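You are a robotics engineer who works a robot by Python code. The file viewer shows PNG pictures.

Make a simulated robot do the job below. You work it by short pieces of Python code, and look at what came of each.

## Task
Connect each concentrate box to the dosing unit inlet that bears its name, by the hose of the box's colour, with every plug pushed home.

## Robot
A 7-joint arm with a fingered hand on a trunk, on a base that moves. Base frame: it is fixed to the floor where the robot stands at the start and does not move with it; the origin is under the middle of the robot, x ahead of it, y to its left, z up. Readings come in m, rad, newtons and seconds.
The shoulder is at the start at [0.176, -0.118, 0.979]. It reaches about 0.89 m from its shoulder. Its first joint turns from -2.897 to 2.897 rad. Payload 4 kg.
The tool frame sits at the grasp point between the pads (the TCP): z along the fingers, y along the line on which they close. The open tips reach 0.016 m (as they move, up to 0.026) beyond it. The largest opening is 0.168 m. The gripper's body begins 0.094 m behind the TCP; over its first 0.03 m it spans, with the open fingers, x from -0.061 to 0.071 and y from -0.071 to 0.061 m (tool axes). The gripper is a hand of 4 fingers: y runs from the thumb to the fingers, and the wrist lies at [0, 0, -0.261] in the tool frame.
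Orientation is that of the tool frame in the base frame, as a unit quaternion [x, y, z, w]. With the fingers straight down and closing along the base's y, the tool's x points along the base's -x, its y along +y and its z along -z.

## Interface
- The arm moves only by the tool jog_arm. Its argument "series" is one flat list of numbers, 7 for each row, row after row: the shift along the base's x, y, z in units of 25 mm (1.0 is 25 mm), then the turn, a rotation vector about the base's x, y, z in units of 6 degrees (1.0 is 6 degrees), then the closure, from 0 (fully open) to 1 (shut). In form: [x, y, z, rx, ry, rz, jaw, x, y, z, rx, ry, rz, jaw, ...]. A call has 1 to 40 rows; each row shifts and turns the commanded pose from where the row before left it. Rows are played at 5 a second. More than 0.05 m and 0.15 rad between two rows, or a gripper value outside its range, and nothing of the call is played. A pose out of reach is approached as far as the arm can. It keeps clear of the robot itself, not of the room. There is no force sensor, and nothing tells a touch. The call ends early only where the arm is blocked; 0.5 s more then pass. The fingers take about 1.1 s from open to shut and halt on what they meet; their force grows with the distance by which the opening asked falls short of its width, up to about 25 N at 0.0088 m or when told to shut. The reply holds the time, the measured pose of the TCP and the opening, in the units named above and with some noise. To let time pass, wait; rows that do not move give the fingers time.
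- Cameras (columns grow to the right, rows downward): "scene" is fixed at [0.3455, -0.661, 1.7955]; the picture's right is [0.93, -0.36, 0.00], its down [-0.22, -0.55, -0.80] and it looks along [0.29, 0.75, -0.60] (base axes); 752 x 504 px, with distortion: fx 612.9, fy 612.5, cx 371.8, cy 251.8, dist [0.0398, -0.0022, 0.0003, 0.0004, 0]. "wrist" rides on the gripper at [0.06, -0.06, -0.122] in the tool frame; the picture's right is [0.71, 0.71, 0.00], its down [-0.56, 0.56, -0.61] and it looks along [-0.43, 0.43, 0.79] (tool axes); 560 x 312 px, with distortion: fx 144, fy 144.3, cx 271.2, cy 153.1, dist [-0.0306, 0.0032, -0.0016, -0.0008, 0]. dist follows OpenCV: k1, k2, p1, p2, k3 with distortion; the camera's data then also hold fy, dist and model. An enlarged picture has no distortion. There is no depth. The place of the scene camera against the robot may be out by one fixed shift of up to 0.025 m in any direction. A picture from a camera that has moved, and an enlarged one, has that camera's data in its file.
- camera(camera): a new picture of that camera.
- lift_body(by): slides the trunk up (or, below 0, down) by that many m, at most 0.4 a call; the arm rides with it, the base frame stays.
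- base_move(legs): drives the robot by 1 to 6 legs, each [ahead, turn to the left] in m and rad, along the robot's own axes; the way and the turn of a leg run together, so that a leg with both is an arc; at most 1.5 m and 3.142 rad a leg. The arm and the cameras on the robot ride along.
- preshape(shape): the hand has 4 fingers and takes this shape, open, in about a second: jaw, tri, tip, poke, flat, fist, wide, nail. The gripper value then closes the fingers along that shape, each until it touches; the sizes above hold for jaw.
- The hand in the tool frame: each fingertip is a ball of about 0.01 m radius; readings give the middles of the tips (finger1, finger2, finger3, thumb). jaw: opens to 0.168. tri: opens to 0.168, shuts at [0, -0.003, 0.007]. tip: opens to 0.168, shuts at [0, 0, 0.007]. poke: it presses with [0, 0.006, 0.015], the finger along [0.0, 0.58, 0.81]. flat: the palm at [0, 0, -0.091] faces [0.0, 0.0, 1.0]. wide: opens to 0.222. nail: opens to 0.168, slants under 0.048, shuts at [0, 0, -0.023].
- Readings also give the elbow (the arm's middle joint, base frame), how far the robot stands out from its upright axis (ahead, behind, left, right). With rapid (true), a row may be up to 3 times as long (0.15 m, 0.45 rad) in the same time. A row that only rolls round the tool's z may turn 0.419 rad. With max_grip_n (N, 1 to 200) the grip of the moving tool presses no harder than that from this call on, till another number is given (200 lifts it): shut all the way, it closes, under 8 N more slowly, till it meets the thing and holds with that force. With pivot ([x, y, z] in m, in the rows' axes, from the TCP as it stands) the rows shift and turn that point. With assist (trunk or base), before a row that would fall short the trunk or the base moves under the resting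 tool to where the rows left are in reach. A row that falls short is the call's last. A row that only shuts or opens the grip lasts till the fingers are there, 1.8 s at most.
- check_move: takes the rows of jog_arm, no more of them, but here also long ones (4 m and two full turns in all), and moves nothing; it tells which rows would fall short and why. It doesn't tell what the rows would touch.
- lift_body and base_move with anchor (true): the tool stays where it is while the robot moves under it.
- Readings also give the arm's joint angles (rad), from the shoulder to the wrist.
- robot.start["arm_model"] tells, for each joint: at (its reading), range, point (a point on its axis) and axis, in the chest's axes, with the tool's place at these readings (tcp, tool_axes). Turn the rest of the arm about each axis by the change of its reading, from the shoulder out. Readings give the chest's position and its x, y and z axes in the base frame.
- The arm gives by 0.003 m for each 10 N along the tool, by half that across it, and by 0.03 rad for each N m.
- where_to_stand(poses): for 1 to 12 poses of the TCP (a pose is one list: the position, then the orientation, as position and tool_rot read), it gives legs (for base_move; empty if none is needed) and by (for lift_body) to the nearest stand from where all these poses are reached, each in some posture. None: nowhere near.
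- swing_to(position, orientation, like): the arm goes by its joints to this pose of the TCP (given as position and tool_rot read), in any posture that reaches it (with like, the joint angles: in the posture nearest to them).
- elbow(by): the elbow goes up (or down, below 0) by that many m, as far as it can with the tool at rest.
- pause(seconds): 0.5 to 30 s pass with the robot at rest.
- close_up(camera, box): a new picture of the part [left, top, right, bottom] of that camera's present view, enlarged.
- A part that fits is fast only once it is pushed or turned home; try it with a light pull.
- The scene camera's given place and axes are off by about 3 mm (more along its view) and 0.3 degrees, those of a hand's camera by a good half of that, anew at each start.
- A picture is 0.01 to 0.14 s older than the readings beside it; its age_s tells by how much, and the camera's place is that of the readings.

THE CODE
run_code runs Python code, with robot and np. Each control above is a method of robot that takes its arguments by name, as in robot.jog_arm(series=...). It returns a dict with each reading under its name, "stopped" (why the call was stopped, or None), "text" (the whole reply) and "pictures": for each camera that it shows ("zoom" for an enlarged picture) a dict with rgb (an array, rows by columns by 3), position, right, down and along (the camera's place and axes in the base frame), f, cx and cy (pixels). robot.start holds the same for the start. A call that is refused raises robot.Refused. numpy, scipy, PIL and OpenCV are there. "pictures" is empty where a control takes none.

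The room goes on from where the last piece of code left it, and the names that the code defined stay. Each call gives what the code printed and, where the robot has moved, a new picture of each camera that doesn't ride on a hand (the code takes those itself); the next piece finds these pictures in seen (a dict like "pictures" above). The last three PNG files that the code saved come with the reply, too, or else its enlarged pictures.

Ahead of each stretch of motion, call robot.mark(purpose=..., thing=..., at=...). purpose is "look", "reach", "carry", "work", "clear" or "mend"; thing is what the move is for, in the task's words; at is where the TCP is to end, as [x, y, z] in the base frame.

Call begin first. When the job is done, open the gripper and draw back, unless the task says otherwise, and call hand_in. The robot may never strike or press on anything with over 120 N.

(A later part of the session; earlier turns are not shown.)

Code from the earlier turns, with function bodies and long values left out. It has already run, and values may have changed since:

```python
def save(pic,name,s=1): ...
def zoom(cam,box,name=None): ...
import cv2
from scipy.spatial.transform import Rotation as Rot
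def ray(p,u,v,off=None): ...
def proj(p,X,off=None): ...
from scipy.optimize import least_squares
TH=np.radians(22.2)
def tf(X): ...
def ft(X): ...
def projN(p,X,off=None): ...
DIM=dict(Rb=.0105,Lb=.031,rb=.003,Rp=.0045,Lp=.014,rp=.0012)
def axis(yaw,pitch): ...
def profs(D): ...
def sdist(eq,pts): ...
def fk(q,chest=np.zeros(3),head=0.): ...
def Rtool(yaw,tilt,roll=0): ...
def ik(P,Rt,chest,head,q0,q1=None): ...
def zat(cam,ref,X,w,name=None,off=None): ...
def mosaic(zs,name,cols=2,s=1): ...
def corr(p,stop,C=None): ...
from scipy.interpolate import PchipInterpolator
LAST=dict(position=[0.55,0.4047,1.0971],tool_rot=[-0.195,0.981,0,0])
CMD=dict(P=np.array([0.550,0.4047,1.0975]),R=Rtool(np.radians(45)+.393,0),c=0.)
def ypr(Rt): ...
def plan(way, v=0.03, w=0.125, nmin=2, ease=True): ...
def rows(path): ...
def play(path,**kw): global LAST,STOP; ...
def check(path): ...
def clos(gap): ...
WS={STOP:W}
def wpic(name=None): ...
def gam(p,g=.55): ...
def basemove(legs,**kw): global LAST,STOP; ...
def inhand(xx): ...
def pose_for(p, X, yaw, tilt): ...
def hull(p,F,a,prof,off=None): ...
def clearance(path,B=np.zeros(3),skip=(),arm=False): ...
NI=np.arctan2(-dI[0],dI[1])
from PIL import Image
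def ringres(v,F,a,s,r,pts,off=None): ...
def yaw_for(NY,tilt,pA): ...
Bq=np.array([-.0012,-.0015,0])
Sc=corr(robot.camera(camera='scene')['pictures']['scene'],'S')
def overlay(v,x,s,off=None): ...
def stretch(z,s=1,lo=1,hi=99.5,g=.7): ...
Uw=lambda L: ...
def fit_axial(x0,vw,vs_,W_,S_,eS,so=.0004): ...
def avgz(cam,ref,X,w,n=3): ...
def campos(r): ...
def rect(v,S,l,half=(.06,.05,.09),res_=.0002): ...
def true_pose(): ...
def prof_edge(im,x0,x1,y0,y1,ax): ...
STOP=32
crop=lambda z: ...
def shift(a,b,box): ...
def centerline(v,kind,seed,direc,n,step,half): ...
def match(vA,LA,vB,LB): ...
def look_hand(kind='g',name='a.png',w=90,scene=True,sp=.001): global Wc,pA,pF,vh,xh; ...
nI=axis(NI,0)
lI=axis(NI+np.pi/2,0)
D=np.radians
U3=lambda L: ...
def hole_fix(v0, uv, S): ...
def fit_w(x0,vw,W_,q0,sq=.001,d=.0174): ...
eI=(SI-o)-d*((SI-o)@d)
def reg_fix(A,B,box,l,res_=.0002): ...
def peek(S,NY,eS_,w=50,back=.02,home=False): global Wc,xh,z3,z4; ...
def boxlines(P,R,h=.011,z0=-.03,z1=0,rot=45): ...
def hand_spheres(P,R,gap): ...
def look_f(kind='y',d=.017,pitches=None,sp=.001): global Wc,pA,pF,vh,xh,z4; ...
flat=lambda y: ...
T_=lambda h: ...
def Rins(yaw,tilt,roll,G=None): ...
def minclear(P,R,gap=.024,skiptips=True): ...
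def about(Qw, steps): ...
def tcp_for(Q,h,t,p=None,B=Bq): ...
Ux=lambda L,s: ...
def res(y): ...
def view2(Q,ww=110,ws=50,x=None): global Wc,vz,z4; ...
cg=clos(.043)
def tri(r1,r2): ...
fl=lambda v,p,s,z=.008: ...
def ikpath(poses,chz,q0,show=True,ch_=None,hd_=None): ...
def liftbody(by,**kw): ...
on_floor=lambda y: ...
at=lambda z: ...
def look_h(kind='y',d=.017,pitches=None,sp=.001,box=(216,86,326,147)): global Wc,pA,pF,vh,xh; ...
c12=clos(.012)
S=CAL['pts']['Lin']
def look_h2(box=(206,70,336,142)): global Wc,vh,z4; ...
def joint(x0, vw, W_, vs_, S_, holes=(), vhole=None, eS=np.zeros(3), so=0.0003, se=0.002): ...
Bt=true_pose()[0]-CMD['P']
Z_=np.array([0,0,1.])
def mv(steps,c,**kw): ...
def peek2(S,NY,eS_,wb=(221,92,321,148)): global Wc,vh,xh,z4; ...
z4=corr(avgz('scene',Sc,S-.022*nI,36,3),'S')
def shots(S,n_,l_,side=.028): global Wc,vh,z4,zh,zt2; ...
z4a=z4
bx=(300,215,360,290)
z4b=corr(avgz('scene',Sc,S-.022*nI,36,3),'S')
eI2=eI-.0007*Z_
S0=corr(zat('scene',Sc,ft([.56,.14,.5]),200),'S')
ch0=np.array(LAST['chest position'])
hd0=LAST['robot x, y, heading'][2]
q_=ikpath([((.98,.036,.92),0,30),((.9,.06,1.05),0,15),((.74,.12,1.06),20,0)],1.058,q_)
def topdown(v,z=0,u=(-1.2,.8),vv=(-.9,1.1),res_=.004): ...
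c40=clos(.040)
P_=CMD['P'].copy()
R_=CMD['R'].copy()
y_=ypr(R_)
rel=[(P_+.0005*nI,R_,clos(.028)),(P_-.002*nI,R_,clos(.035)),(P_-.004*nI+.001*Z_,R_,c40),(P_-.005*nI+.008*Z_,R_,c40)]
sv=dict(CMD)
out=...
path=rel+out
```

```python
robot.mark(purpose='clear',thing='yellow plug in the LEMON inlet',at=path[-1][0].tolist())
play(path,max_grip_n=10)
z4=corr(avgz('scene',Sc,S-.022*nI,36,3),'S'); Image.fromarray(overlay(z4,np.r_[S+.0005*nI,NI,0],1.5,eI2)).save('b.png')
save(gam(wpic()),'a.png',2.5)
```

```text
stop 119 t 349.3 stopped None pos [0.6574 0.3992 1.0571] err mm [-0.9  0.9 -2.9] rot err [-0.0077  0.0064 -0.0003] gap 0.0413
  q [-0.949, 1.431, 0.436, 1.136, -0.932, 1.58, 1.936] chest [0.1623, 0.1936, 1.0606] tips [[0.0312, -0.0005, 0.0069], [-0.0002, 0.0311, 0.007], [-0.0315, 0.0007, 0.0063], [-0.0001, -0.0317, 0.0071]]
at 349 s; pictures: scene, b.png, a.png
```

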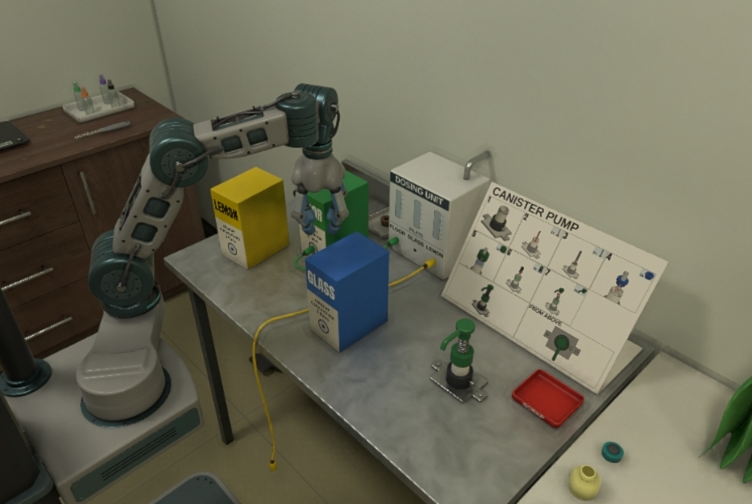

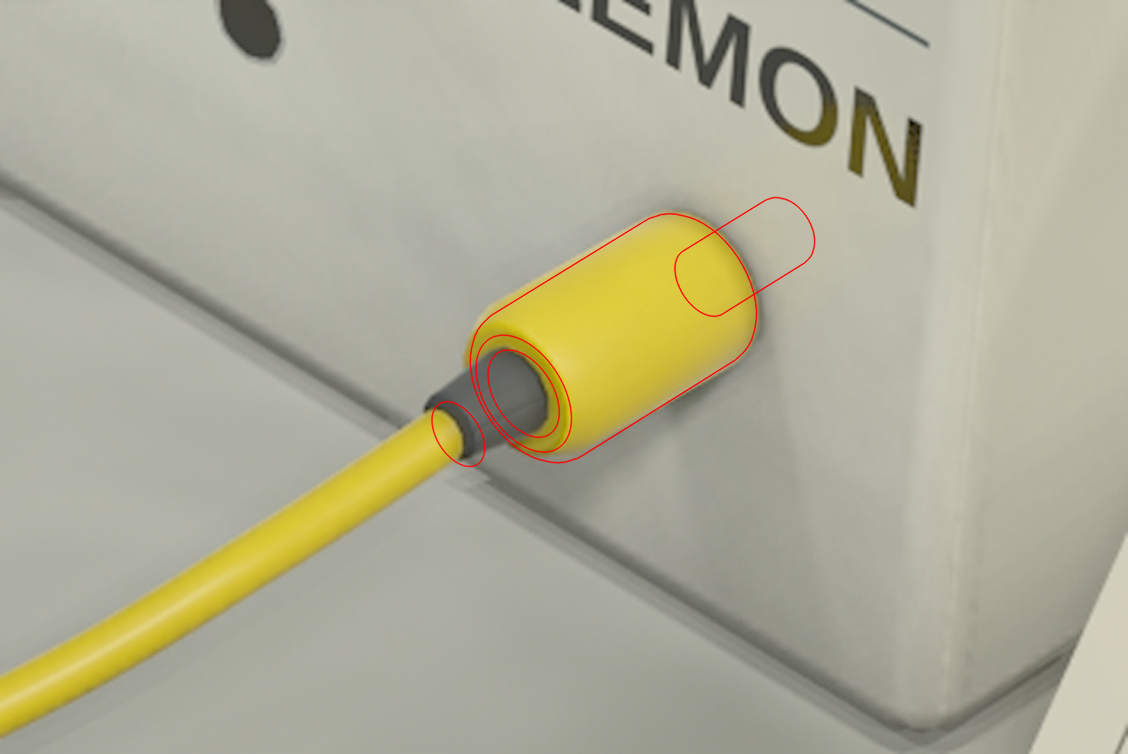

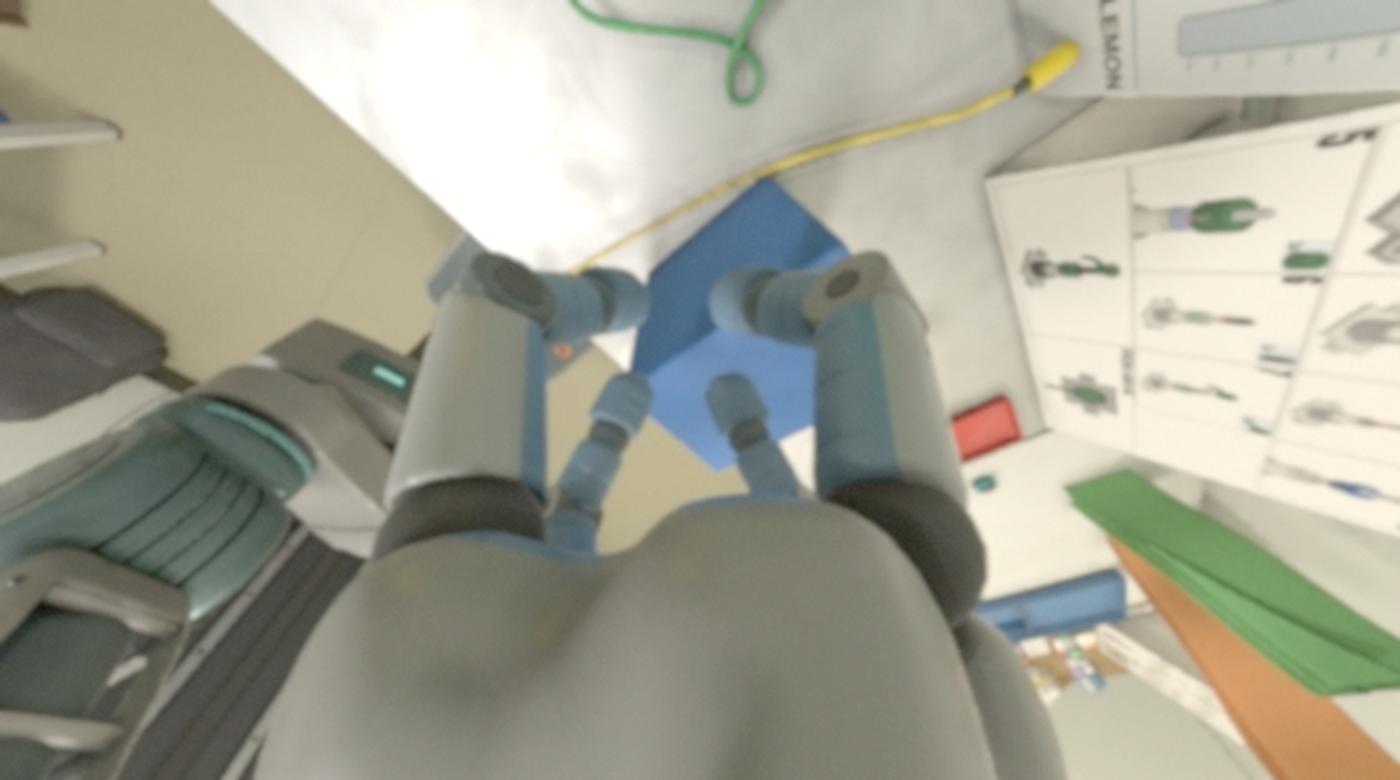

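```python
robot.mark(purpose='reach',thing='hanging yellow plug',at=ft([.53,.11,.44]).tolist())
r=basemove([[-.27,0]]); print(r['text'])
Wc=corr(wpic(),STOP); save(gam(WS[STOP]),'a.png',2.5)
print(proj(Wc,ft([.54,.105,.42])))
zs=corr(zat('scene',Sc,ft([.54,.105,.43]),60),'S'); Image.fromarray(stretch(zs,1.4)).save('b.png')
```

```text
stop 120 None [0.4086 0.2982 1.0591] [-0.9  0.2 -0.9] [-0.0881, 0.092, 0.395] [[0.0312, -0.0005, 0.0069], [-0.0002, 0.0311, 0.007], [-0.0315, 0.0007, 0.0063], [-0.0001, -0.0317, 0.0071]] 0.0413
time_s: 351.4
position: [0.4086, 0.2982, 1.0591]
tool_rot: [0.972, 0.237, -0.002, 0.003]
finger_gap: 0.0413
shape: jaw
fingertips: [[0.0312, -0.0005, 0.0069], [-0.0002, 0.0311, 0.007], [-0.0315, 0.0007, 0.0063], [-0.0001, -0.0317, 0.0071]]
joint angles: [-0.958, 1.443, 0.438, 1.133, -0.935, 1.578, 1.939]
elbow: [0.1482, 0.2657, 1.2838]
trunk travel left (down, up): [-0.544, 0.046]
robot x, y, heading: [-0.0881, 0.092, 0.395]
stands out: [0.615, 0.255, 0.267, 0.267]
chest position: [-0.0857, 0.0913, 1.0606]
chest axes: [[0.9232, 0.3844, 0.0004], [-0.3844, 0.9232, -0.0001], [-0.0004, 0.0, 1.0]]
[282.3523  59.9606]
at 351 s; pictures: scene, a.png, b.png
```

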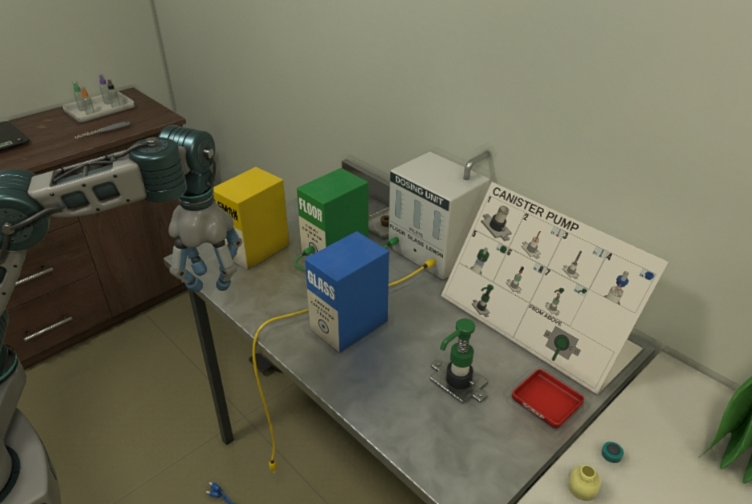

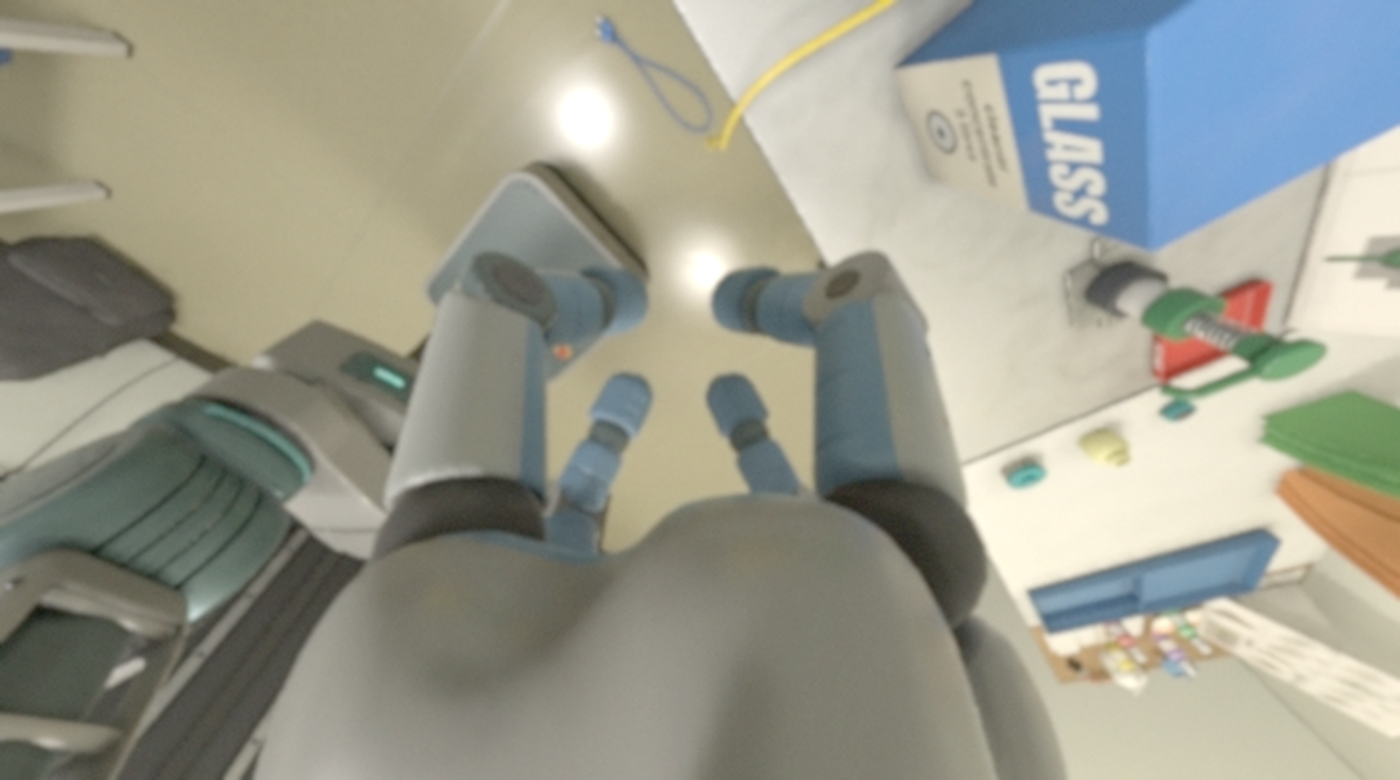

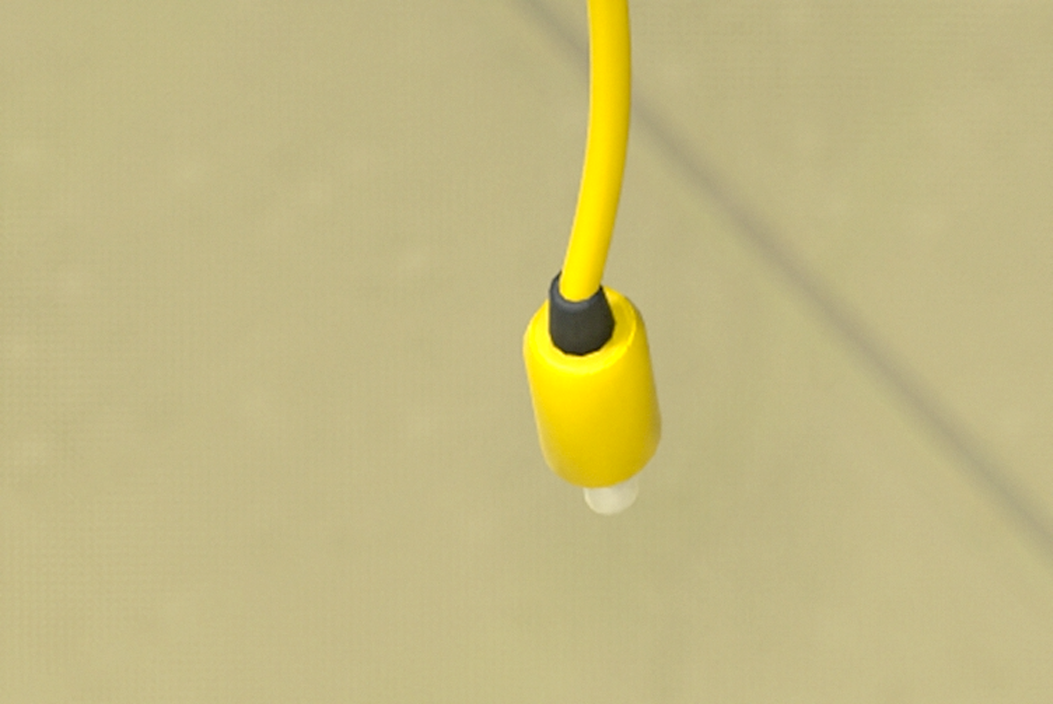

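```python
zw=corr(zoom('wrist',[265,45,305,67]),STOP); Image.fromarray(stretch(zw,2)).save('a.png')
zsb=corr(zoom('scene',[190,470,250,504]),'S'); Image.fromarray(stretch(zsb,1.6,g=.6)).save('b.png')
zwb=corr(zoom('wrist',[225,2,265,24]),STOP); Image.fromarray(stretch(zwb,2,g=.6)).save('c.png')
```

```text
at 351 s; pictures: a.png, b.png, c.png
```

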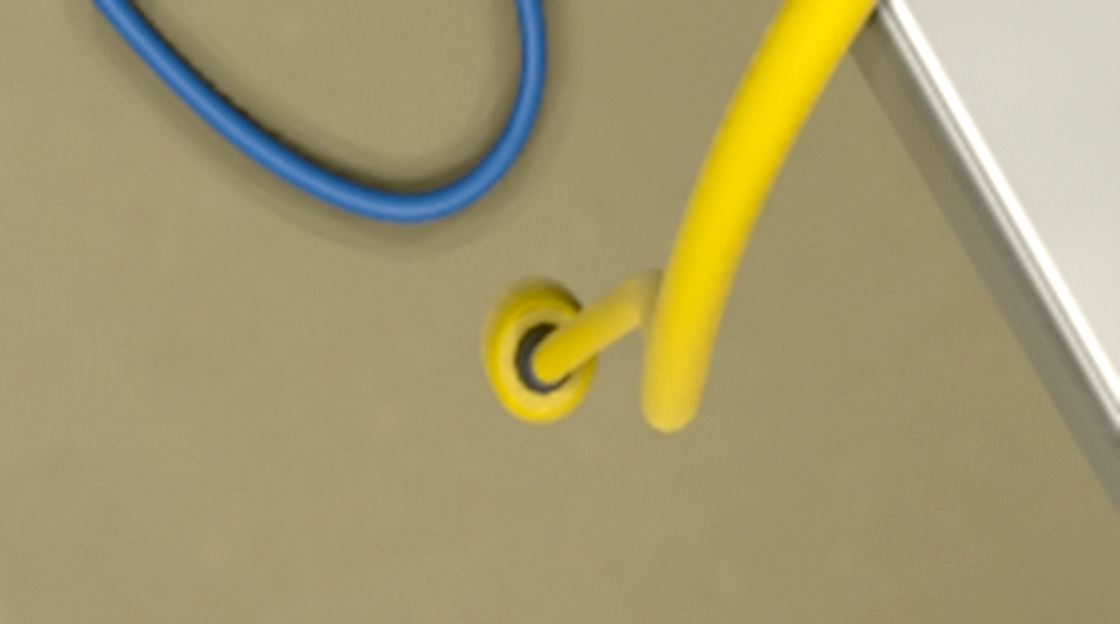

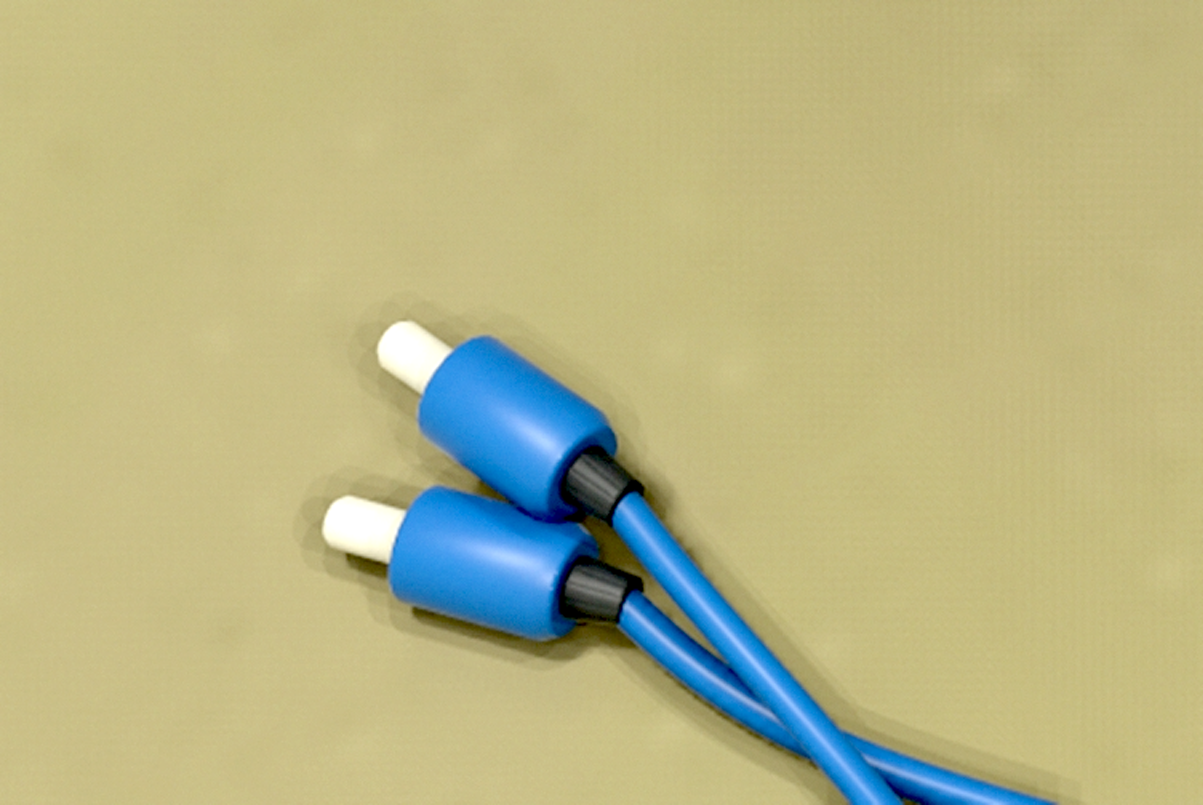

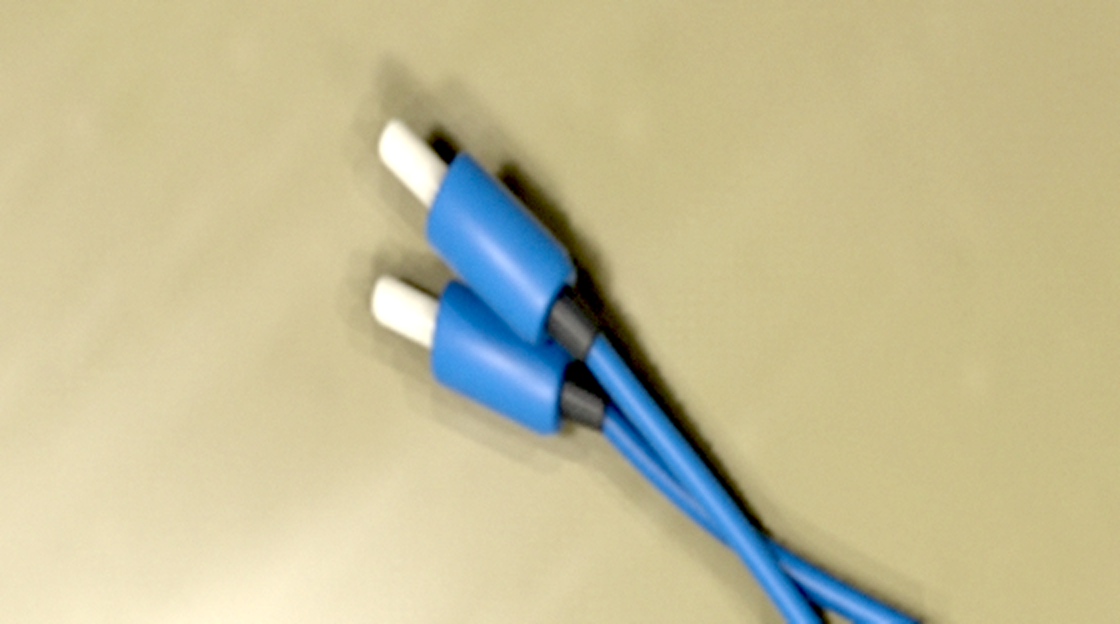

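```python
Xr,e1=tri(ray(zs,*Ux((583,330),1.4)),ray(zw,*Ux((541,366),2))); Xf,e2=tri(ray(zs,*Ux((603,440),1.4)),ray(zw,*Ux((539,335),2)))
print(tf(Xr),e1,tf(Xf),e2,np.linalg.norm(Xr-Xf)); a_=(Xf-Xr)/np.linalg.norm(Xf-Xr); print(tf(a_))
Xh,e3=tri(ray(zs,*Ux((611,60),1.4)),ray(zw,*Ux((640,295),2))); print(tf(Xh),e3)
Qh=Xr+.0108*a_; print(tf(Qh))
pQ=np.array([.0165,.0012,-.0058]); c60=clos(.06)
Gp=tcp_for(Qh,180,-58); fz=Rtool(T_(180),D(-58))[:,2]; print(tf(Gp),tf(fz))
pre=Gp-.06*fz
p1=plan([(ft([.46,.12,.98]),T_(100),D(-8),cg),(ft([.45,.115,.90]),T_(155),D(-30),c60),(pre+[0,0,.36],T_(180),D(-58),c60)],v=.035,w=.135)
check(p1); clearance(p1,Bq,arm=True)
```

```text
[0.5508 0.1068 0.4238] [np.float64(0.0012124808407944004), np.float64(0.00121248084079434)] [0.5526 0.1076 0.3943] [np.float64(0.002028244467606969), np.float64(0.002028244467607051)] 0.029574809992021927
[ 0.0616  0.0279 -0.9977]
[0.5656 0.1102 0.4717] [np.float64(0.002678366832089197), np.float64(0.002678366832089109)]
[0.5515 0.1071 0.413 ]
[0.557  0.1092 0.4301] [ 0.848  -0.     -0.5299]
21 rows: would fall short: row 12, 13, 14, 15, 16, 17, 18, 19, 20, 21 (row 12: joint 2, 4, 5 at its end (1 is at the shoulder); short by 0.011 m and 0.14 rad; another posture of the arm reaches the last pose; with assist the robot looks for a place from which the rows are in reach)
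fingertips at the last pose, as now bent (base frame): [[0.413, 0.312, 0.797], [0.434, 0.321, 0.835], [0.451, 0.28, 0.835], [0.429, 0.271, 0.798]]
clear mm: {'table': (57, 'tip', 20)} [-1.52  2.36  1.67  0.03 -1.32  0.74 -0.59]
at 351 s; pictures: scene
```

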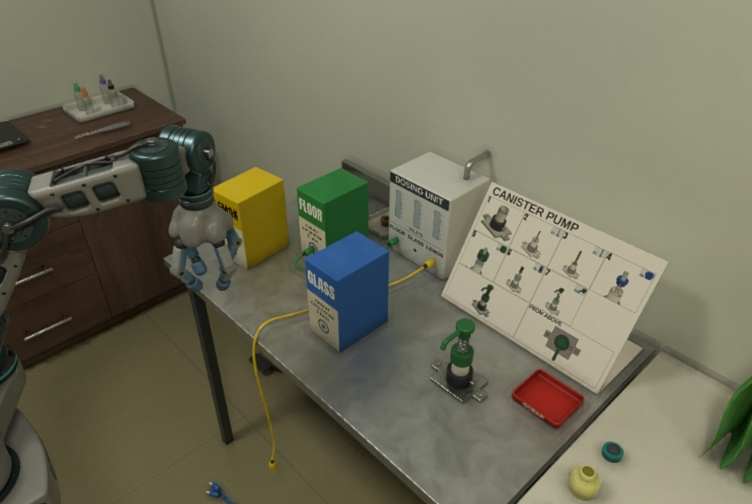

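```python
def jpath(qs,ch,hd,c0,c1,v=.035,w=.135,P_end=None,R_end=None):
    # Cartesian rows along a joint-space spline, blended so that they start at the commanded pose
    qs=np.array(qs); s=np.r_[0,np.cumsum(np.abs(np.diff(qs,axis=0)).max(1))]; f=PchipInterpolator(s,qs) if len(qs)>2 else (lambda t:qs[0]+np.outer(t/s[-1],qs[1]-qs[0]))
    ss=np.linspace(0,s[-1],300); PR=[fk(q,ch,hd)[:2] for q in f(ss)]
    P_=np.array([p for p,_ in PR]); R_=Rot.from_matrix(np.array([r for _,r in PR])); t=(ss/s[-1])[:,None]
    P_=P_+(1-t)*(CMD['P']-P_[0])+(t*(P_end-P_[-1]) if P_end is not None else 0)
    R_=Rot.from_rotvec((1-t)*(Rot.from_matrix(CMD['R'])*R_[0].inv()).as_rotvec()+(t*(Rot.from_matrix(R_end)*R_[-1].inv()).as_rotvec() if R_end is not None else 0))*R_
    d=np.r_[0,np.cumsum(np.maximum(np.linalg.norm(np.diff(P_,axis=0),axis=1)/v,(R_[1:]*R_[:-1].inv()).magnitude()/w))]
    n=int(np.ceil(d[-1]+1.5)); wts=np.ones(n); wts[0]=.5; wts[-1]=.3; wts[-2]=.7
    idx=np.interp(np.cumsum(wts)/wts.sum()*d[-1],d,np.arange(300)); from scipy.spatial.transform import Slerp
    Rs=Slerp(np.arange(300),R_)(np.clip(idx,0,299))
    return [(np.array([np.interp(i,np.arange(300),P_[:,k]) for k in range(3)]),Rs[j].as_matrix(),c0+(c1-c0)*(j+1)/n) for j,i in enumerate(idx)]
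def state(): return np.array(LAST['joint angles']),np.array(LAST['chest position']),np.arctan2(LAST['chest axes'][0][1],LAST['chest axes'][0][0])
q0,ch,hd=state(); Rp=Rtool(T_(180),D(-58)); pre=Gp-.075*fz; up_=.34
qe,e=ik(pre+[0,0,up_],Rp,ch,hd,np.array([-1.35,1.95,.8,2.15,-.6,-.6,-1.5])); print(qe.round(2),e)
p1=jpath([q0,qe],ch,hd,cg,c60,P_end=pre+[0,0,up_],R_end=Rp)
print(np.array([tf(p[0]) for p in p1[::3]]).round(3)); check(p1); clearance(p1,Bq,arm=True)
```

```text
[-1.47  2.28  0.86  2.15 -0.79 -0.54 -1.77] 7.38286554701228e-06
[[0.495 0.126 1.052]
 [0.514 0.155 1.008]
 [0.532 0.18  0.969]
 [0.547 0.196 0.934]
 [0.557 0.197 0.903]
 [0.557 0.182 0.874]
 [0.54  0.154 0.845]
 [0.508 0.12  0.818]]
24 rows: every row is in reach
fingertips at the last pose, as now bent (base frame): [[0.401, 0.307, 0.786], [0.423, 0.316, 0.823], [0.439, 0.275, 0.823], [0.418, 0.267, 0.786]]
clear mm: {'table': (39, 'tip', 18)} [-1.6   2.36  0.87  2.08 -0.74 -0.53 -1.67]
at 351 s; pictures: scene
```

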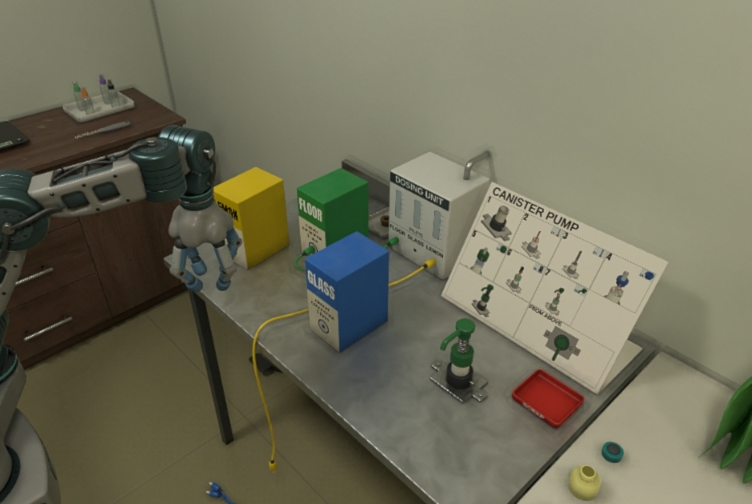

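```python
pre=Gp-.08*fz; up_=.40
qe,e=ik(pre+[0,0,up_],Rp,ch,hd,qe); print(qe.round(2),e)
p1=jpath([q0,qe],ch,hd,cg,c60,P_end=pre+[0,0,up_],R_end=Rp)
print(np.array([tf(p[0]) for p in p1[::3]]).round(3)); check(p1); clearance(p1,Bq,arm=True)
for uvw,uvs in (((668,430),(254,352)),):
    print('hose bulge',tf(tri(ray(zw,*Ux(uvw,2)),ray(Sc,*uvs))[0]))
t=robot.check_move(series=rows(p1))['text']
if 'every row is in reach' in t:
    play(p1); print(tf(LAST['elbow']),LAST['stands out'])
```

```text
[-1.47  2.28  0.6   2.25 -0.73 -0.42 -1.65] 3.7967101895567836e-06
[[0.494 0.126 1.053]
 [0.51  0.154 1.017]
 [0.525 0.177 0.985]
 [0.538 0.191 0.959]
 [0.546 0.191 0.936]
 [0.544 0.176 0.915]
 [0.53  0.151 0.895]
 [0.501 0.12  0.878]]
24 rows: every row is in reach
fingertips at the last pose, as now bent (base frame): [[0.397, 0.306, 0.848], [0.419, 0.314, 0.886], [0.435, 0.274, 0.886], [0.414, 0.265, 0.848]]
clear mm: {} [-1.6   2.36  0.62  2.17 -0.69 -0.42 -1.57]
hose bulge [0.5571 0.1341 0.791 ]
stop 121 t 356.8 stopped None pos [0.4108 0.2868 0.8704] err mm [-0.8  0.9 -2.1] rot err [ 0.0039 -0.006  -0.0073] gap 0.0604
  q [-1.656, 2.379, 0.651, 2.145, -0.661, -0.445, -1.529] chest [-0.084, 0.0917, 1.0627] tips [[0.0394, 0.0007, 0.0071], [0.001, 0.039, 0.0067], [-0.0391, 0.0005, 0.0058], [-0.0002, -0.0393, 0.0072]]
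[0.1405 0.1588 1.2493] [0.57, 0.255, 0.267, 0.267]
at 357 s; pictures: scene
```

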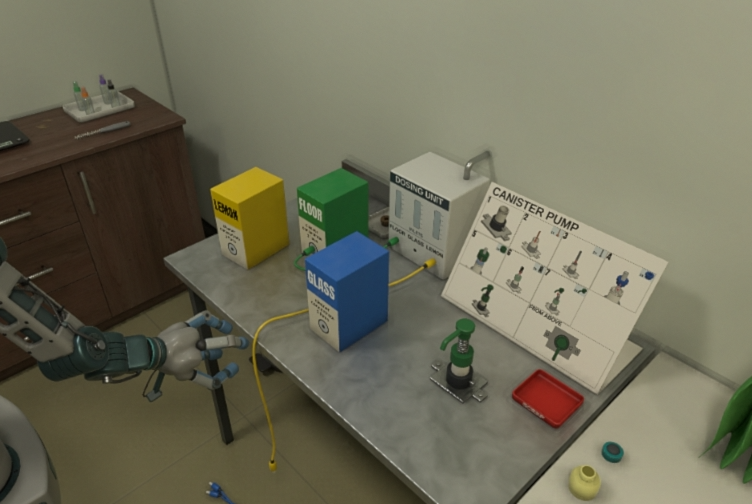

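```python
liftbody(-.4)
Wc=corr(wpic(),STOP); save(gam(WS[STOP]),'a.png',2.5)
vh=corr(avgz('wrist',Wc,Qh,90,3),STOP); Image.fromarray(stretch(vh,2.4,g=.9)).save('b.png')
z4=corr(avgz('scene',Sc,Qh,50,3),'S'); Image.fromarray(stretch(z4,1.7,g=.8)).save('c.png')
```

```text
stop 122 None [0.411  0.2883 0.4713] err [-0.6  2.4 -1.2] [ 0.0039 -0.006  -0.0073] q [-1.635, 2.367, 0.648, 2.155, -0.67, -0.445, -1.541] elbow [0.1449 0.1587 0.8516] [-0.0857, 0.0914, 0.6629]
at 362 s; pictures: scene, a.png, b.png, c.png
```

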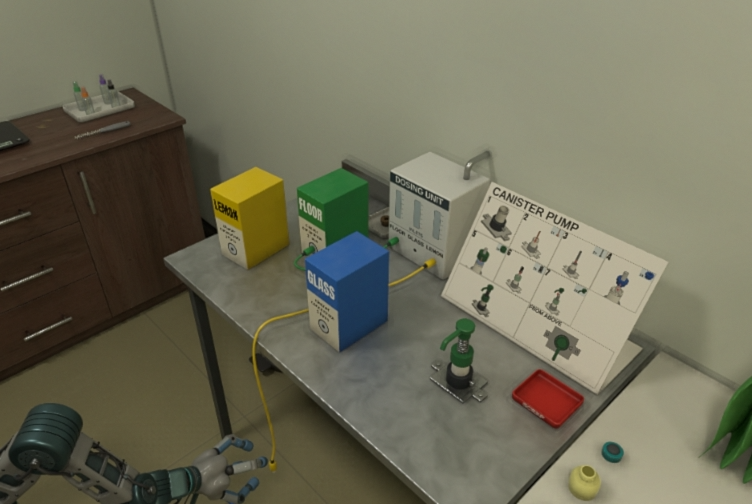

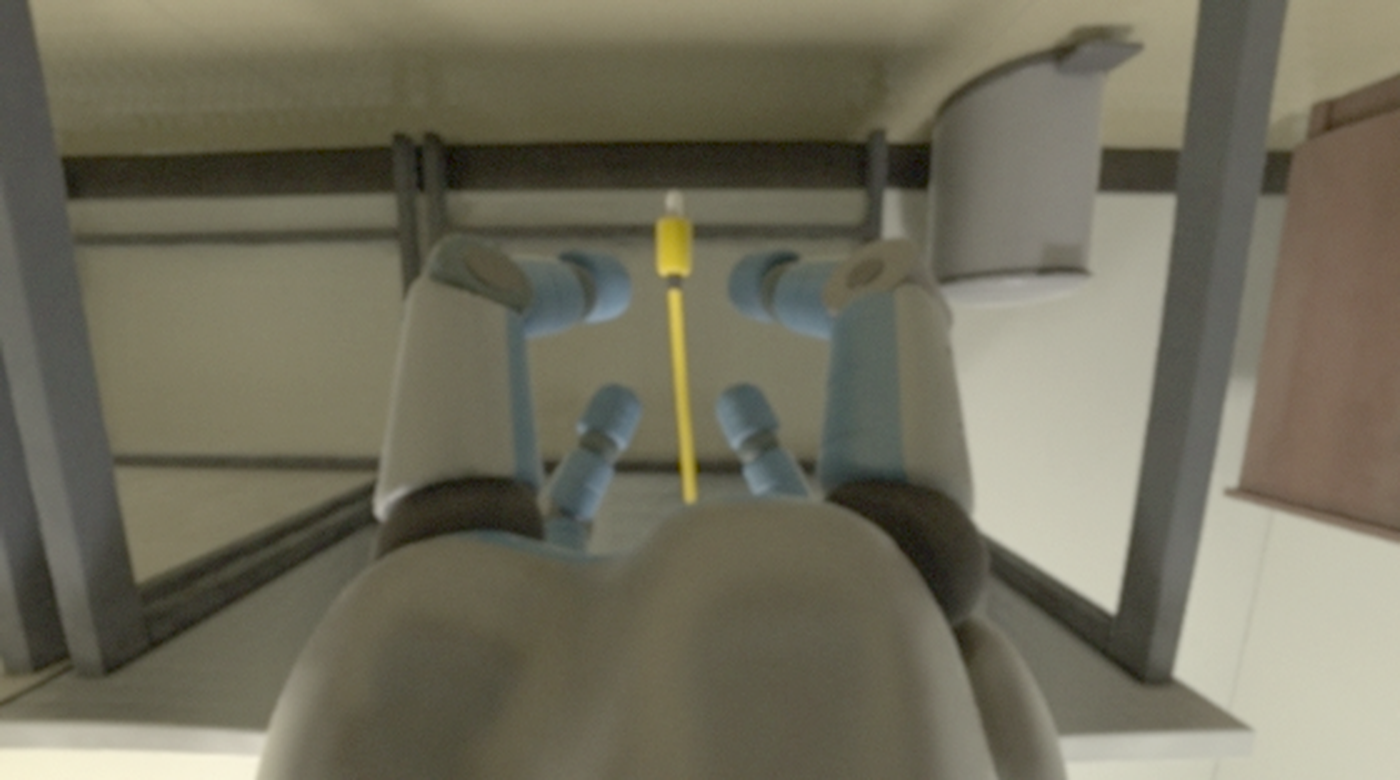

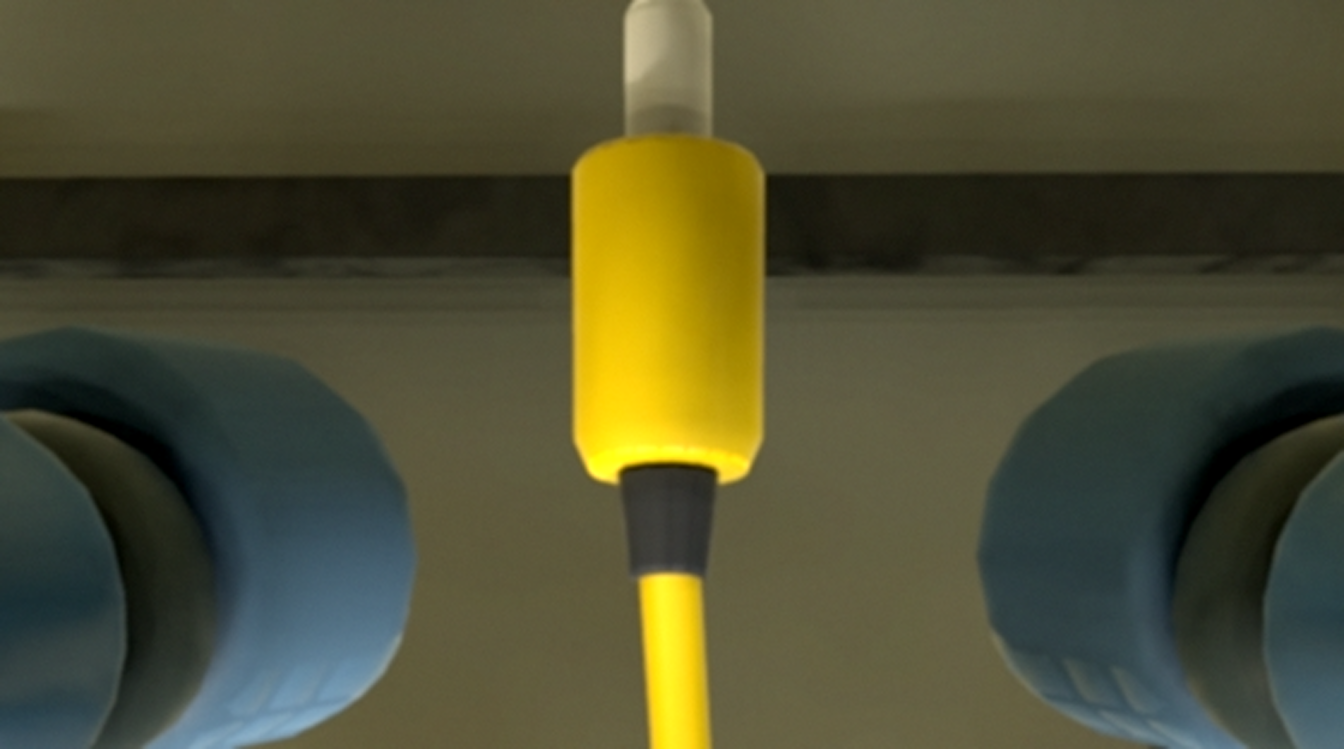

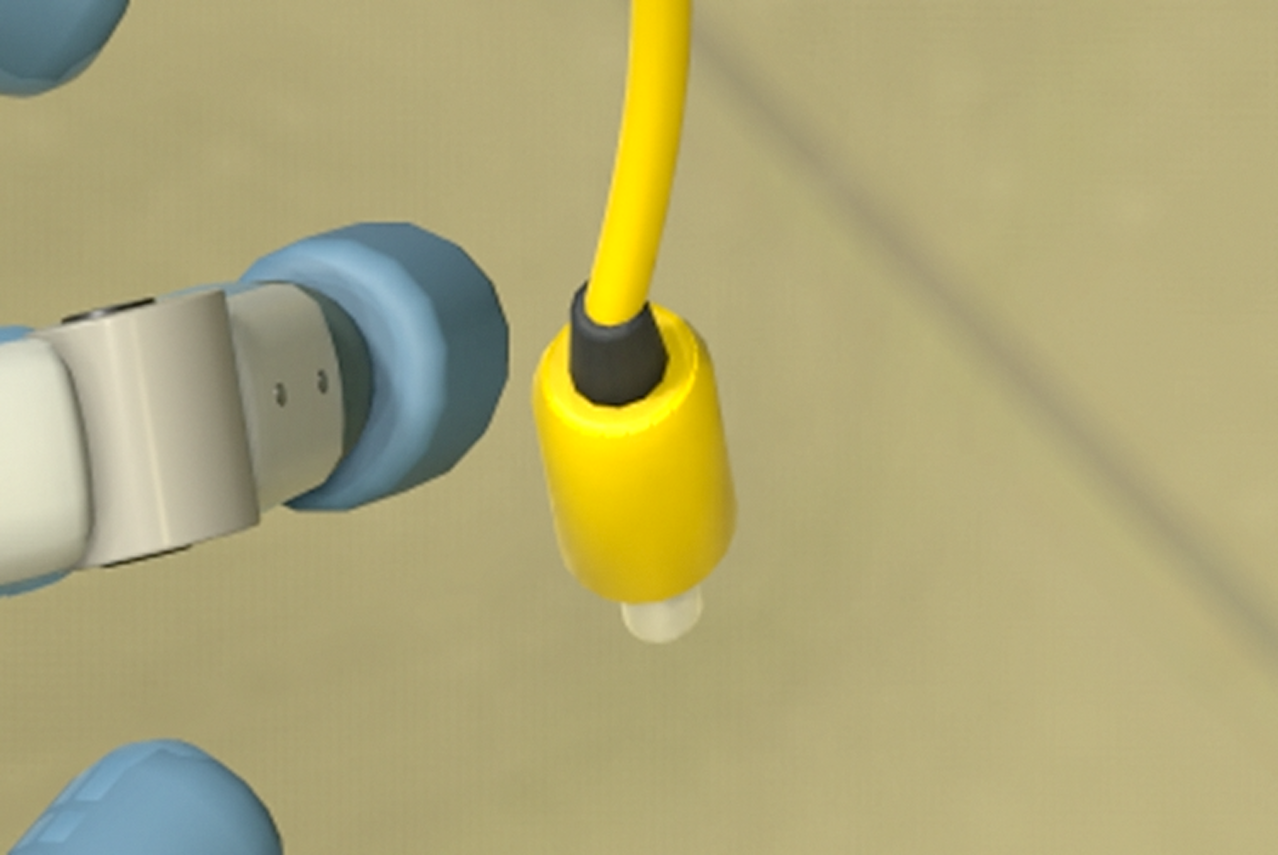

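```python
def joint2(F0,a0,vw,W_,vs_=None,S_={},so=.003,bias=.5,name='a.png'):
    pr=profs(DIM); Lb=DIM['Lb']; e1=np.cross(a0,[1.,0,0] if abs(a0[0])<.8 else [0,0,1.]); e1/=np.linalg.norm(e1); e2=np.cross(a0,e1)
    A=lambda y:(a0+y[3]*e1+y[4]*e2)/np.linalg.norm(a0+y[3]*e1+y[4]*e2)
    def terms(v,F,a,Dd,off,k,bi):
        r=[]
        if 'sil' in Dd: r.append((sdist(hull(v,F,a,pr[0],off)[1],Dd['sil'])-bi)/k)
        if 'pin' in Dd: r.append((sdist(hull(v,F,a,pr[1],off)[1],Dd['pin'])-bi)/k)
        if 'base' in Dd: r.append(ringres(v,F,a,-Lb,.005,Dd['base'],off)/(1.5*k))
        if 'rel' in Dd: r.append(ringres(v,F,a,-Lb-.010,.0038,Dd['rel'],off)/(1.5*k))
        return r
    OFF=lambda y:y[5]*vs_['right']+y[6]*vs_['down'] if vs_ else None
    def res(y):
        r=terms(vw,y[:3],A(y),W_,None,1.3,y[7])+(terms(vs_,y[:3],A(y),S_,OFF(y),1.5,y[8]) if vs_ else [])+[y[5:7]/so,[(y[7]-bias)/.4,y[8]]]
        return np.concatenate(r)
    s=least_squares(res,np.r_[F0,np.zeros(6)],x_scale=[.001]*3+[.05]*2+[.001]*2+[1,1]); y=s.x; a=A(y)
    C=np.linalg.inv(s.jac.T@s.jac); print('rms %.2f'%np.sqrt(np.mean(s.fun**2)),'scene off',(y[5:7]*1e3).round(1),'bias',y[7:].round(1),'sd mm',(np.sqrt(np.diag(C))[:3]*1e3).round(2))
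    x=np.r_[y[:3],np.arctan2(a[1],a[0]),np.arcsin(a[2])]
    mosaic([overlay(vw,x,1.6)]+([overlay(vs_,x,1.,OFF(y))] if vs_ else []),name,2); return x,OFF(y)
W_={'pin':Ux([(625,40),(625,90),(626,130),(712,40),(712,90),(711,130)],2.4),
    'sil':Ux([(573,190),(573,300),(574,430),(765,190),(764,300),(764,430),(590,153),(630,137),(670,134),(710,138),(748,154),(590,475),(750,473)],2.4),'rel':Ux([(631,577),(707,577)],2.4)}
S_={'sil':Ux([(533,395),(545,470),(562,555),(590,590),(635,602),(690,592),(725,560),(737,515),(728,440),(712,360),(690,318),(545,352)],1.7),'pin':Ux([(622,610),(635,635),(662,642),(692,632),(703,605)],1.7),'base':Ux([(571,375),(590,400),(615,406),(648,397),(666,360)],1.7)}
xp,offs=joint2(Xr+.0278*a_,a_,vh,W_,z4,S_); a_=axis(*xp[3:]); print(tf(xp[:3]),tf(a_)); inhand(xp)
P,R=true_pose(); B=P-CMD['P']; print(B)
```

```text
rms 0.63 scene off [-2.   2.5] bias [0.6 1.1] sd mm [1.25 0.49 0.38]
[0.5472 0.1069 0.3951] [ 0.0127 -0.0013 -0.9999]
in hand: F [ 0.0337  0.0036 -0.0881] yaw 0.3 pitch -32.4
[ 0.0002  0.0018 -0.0023]
at 362 s; pictures: a.png
```

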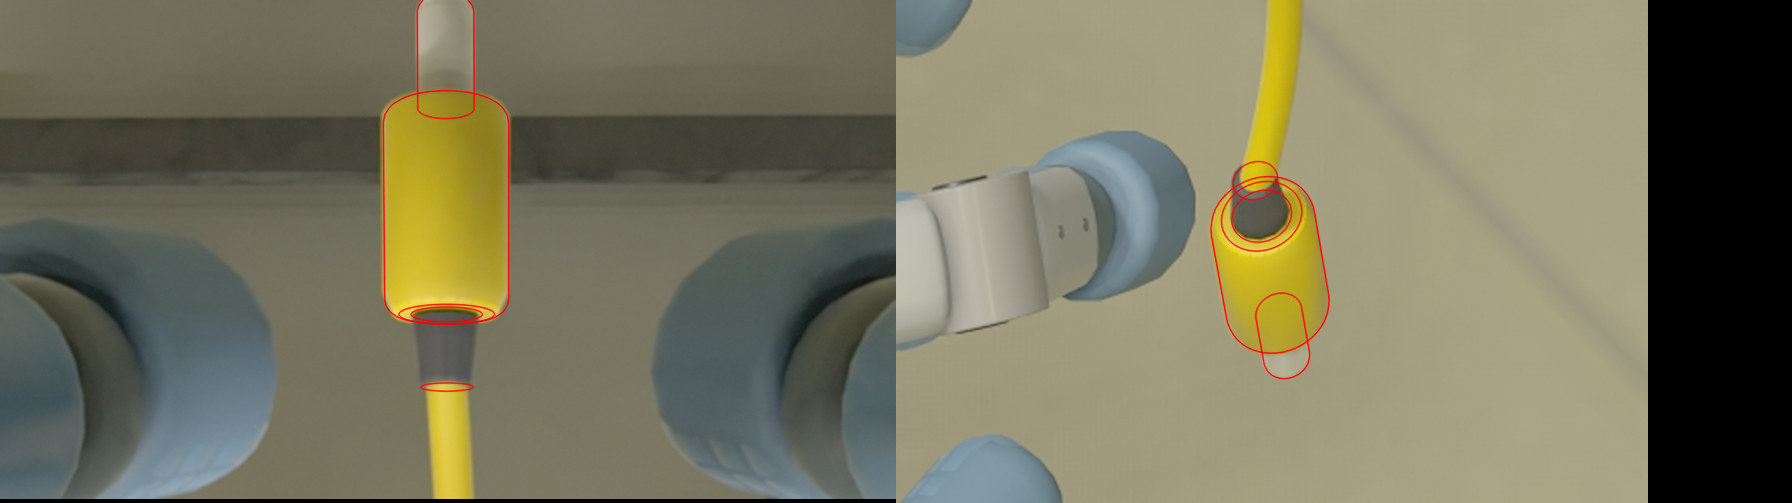

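```python
pFt=np.array([.016,.0014,-.0055])+.018*axis(0,D(-32.4))
Ft=xp[:3]+.0015*axis(TH,0)
Gp=pose_for(pFt,Ft,T_(180),D(-58)); print(tf(Gp),tf(CMD['P']))
c44=clos(.044)
path=[(CMD['P']+(Gp-CMD['P'])*t,Rp,c) for t,c in ((.12,c60),(.36,c60),(.6,clos(.055)),(.8,clos(.05)),(.93,clos(.046)),(1,c44))]
check(path); play(path,max_grip_n=10)
Wc=corr(wpic(),STOP); P,R=true_pose(); Qh=Ft-.018*a_
vh=corr(avgz('wrist',Wc,Qh+.003*a_,130,3),STOP); Image.fromarray(stretch(vh,2.4,g=.9)).save('b.png')
def scene_tips(Q,w=50,s=1.7,name='c.png'):
    global z4
    P,R=true_pose(); z4=corr(avgz('scene',Sc,Q,w,3),'S'); im=stretch(z4,s,g=.8)
    for t in LAST['fingertips']:
        X=P+R@np.array(t); p=(proj(z4,X)+.5)*s-.5; rr=.0098*z4['f']/((X-z4['position'])@z4['along'])*s
        cv2.circle(im,tuple(np.round(p).astype(int).tolist()),int(rr),(255,0,0),1,cv2.LINE_AA)
    Image.fromarray(im).save(name)
scene_tips(Qh)
```

```text
[0.5514 0.1066 0.432 ] [0.4891 0.1092 0.4725]
6 rows: every row is in reach
fingertips at the last pose, as now bent (base frame): [[0.451, 0.331, 0.403], [0.478, 0.342, 0.45], [0.498, 0.29, 0.451], [0.472, 0.28, 0.403]]
stop 123 t 364.1 stopped None pos [0.4707 0.3096 0.4303] err mm [ 0.4  2.6 -1.7] rot err [ 0.006  -0.0046 -0.006 ] gap 0.044
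  q [-1.377, 2.065, 0.815, 2.037, -0.656, -0.508, -1.538] chest [-0.085, 0.0901, 0.6609] tips [[0.0281, -0.0002, 0.0048], [0.0003, 0.0284, 0.0053], [-0.0287, 0.0005, 0.0054], [-0.0002, -0.0305, 0.0061]]
at 364 s; pictures: scene, b.png, c.png
```

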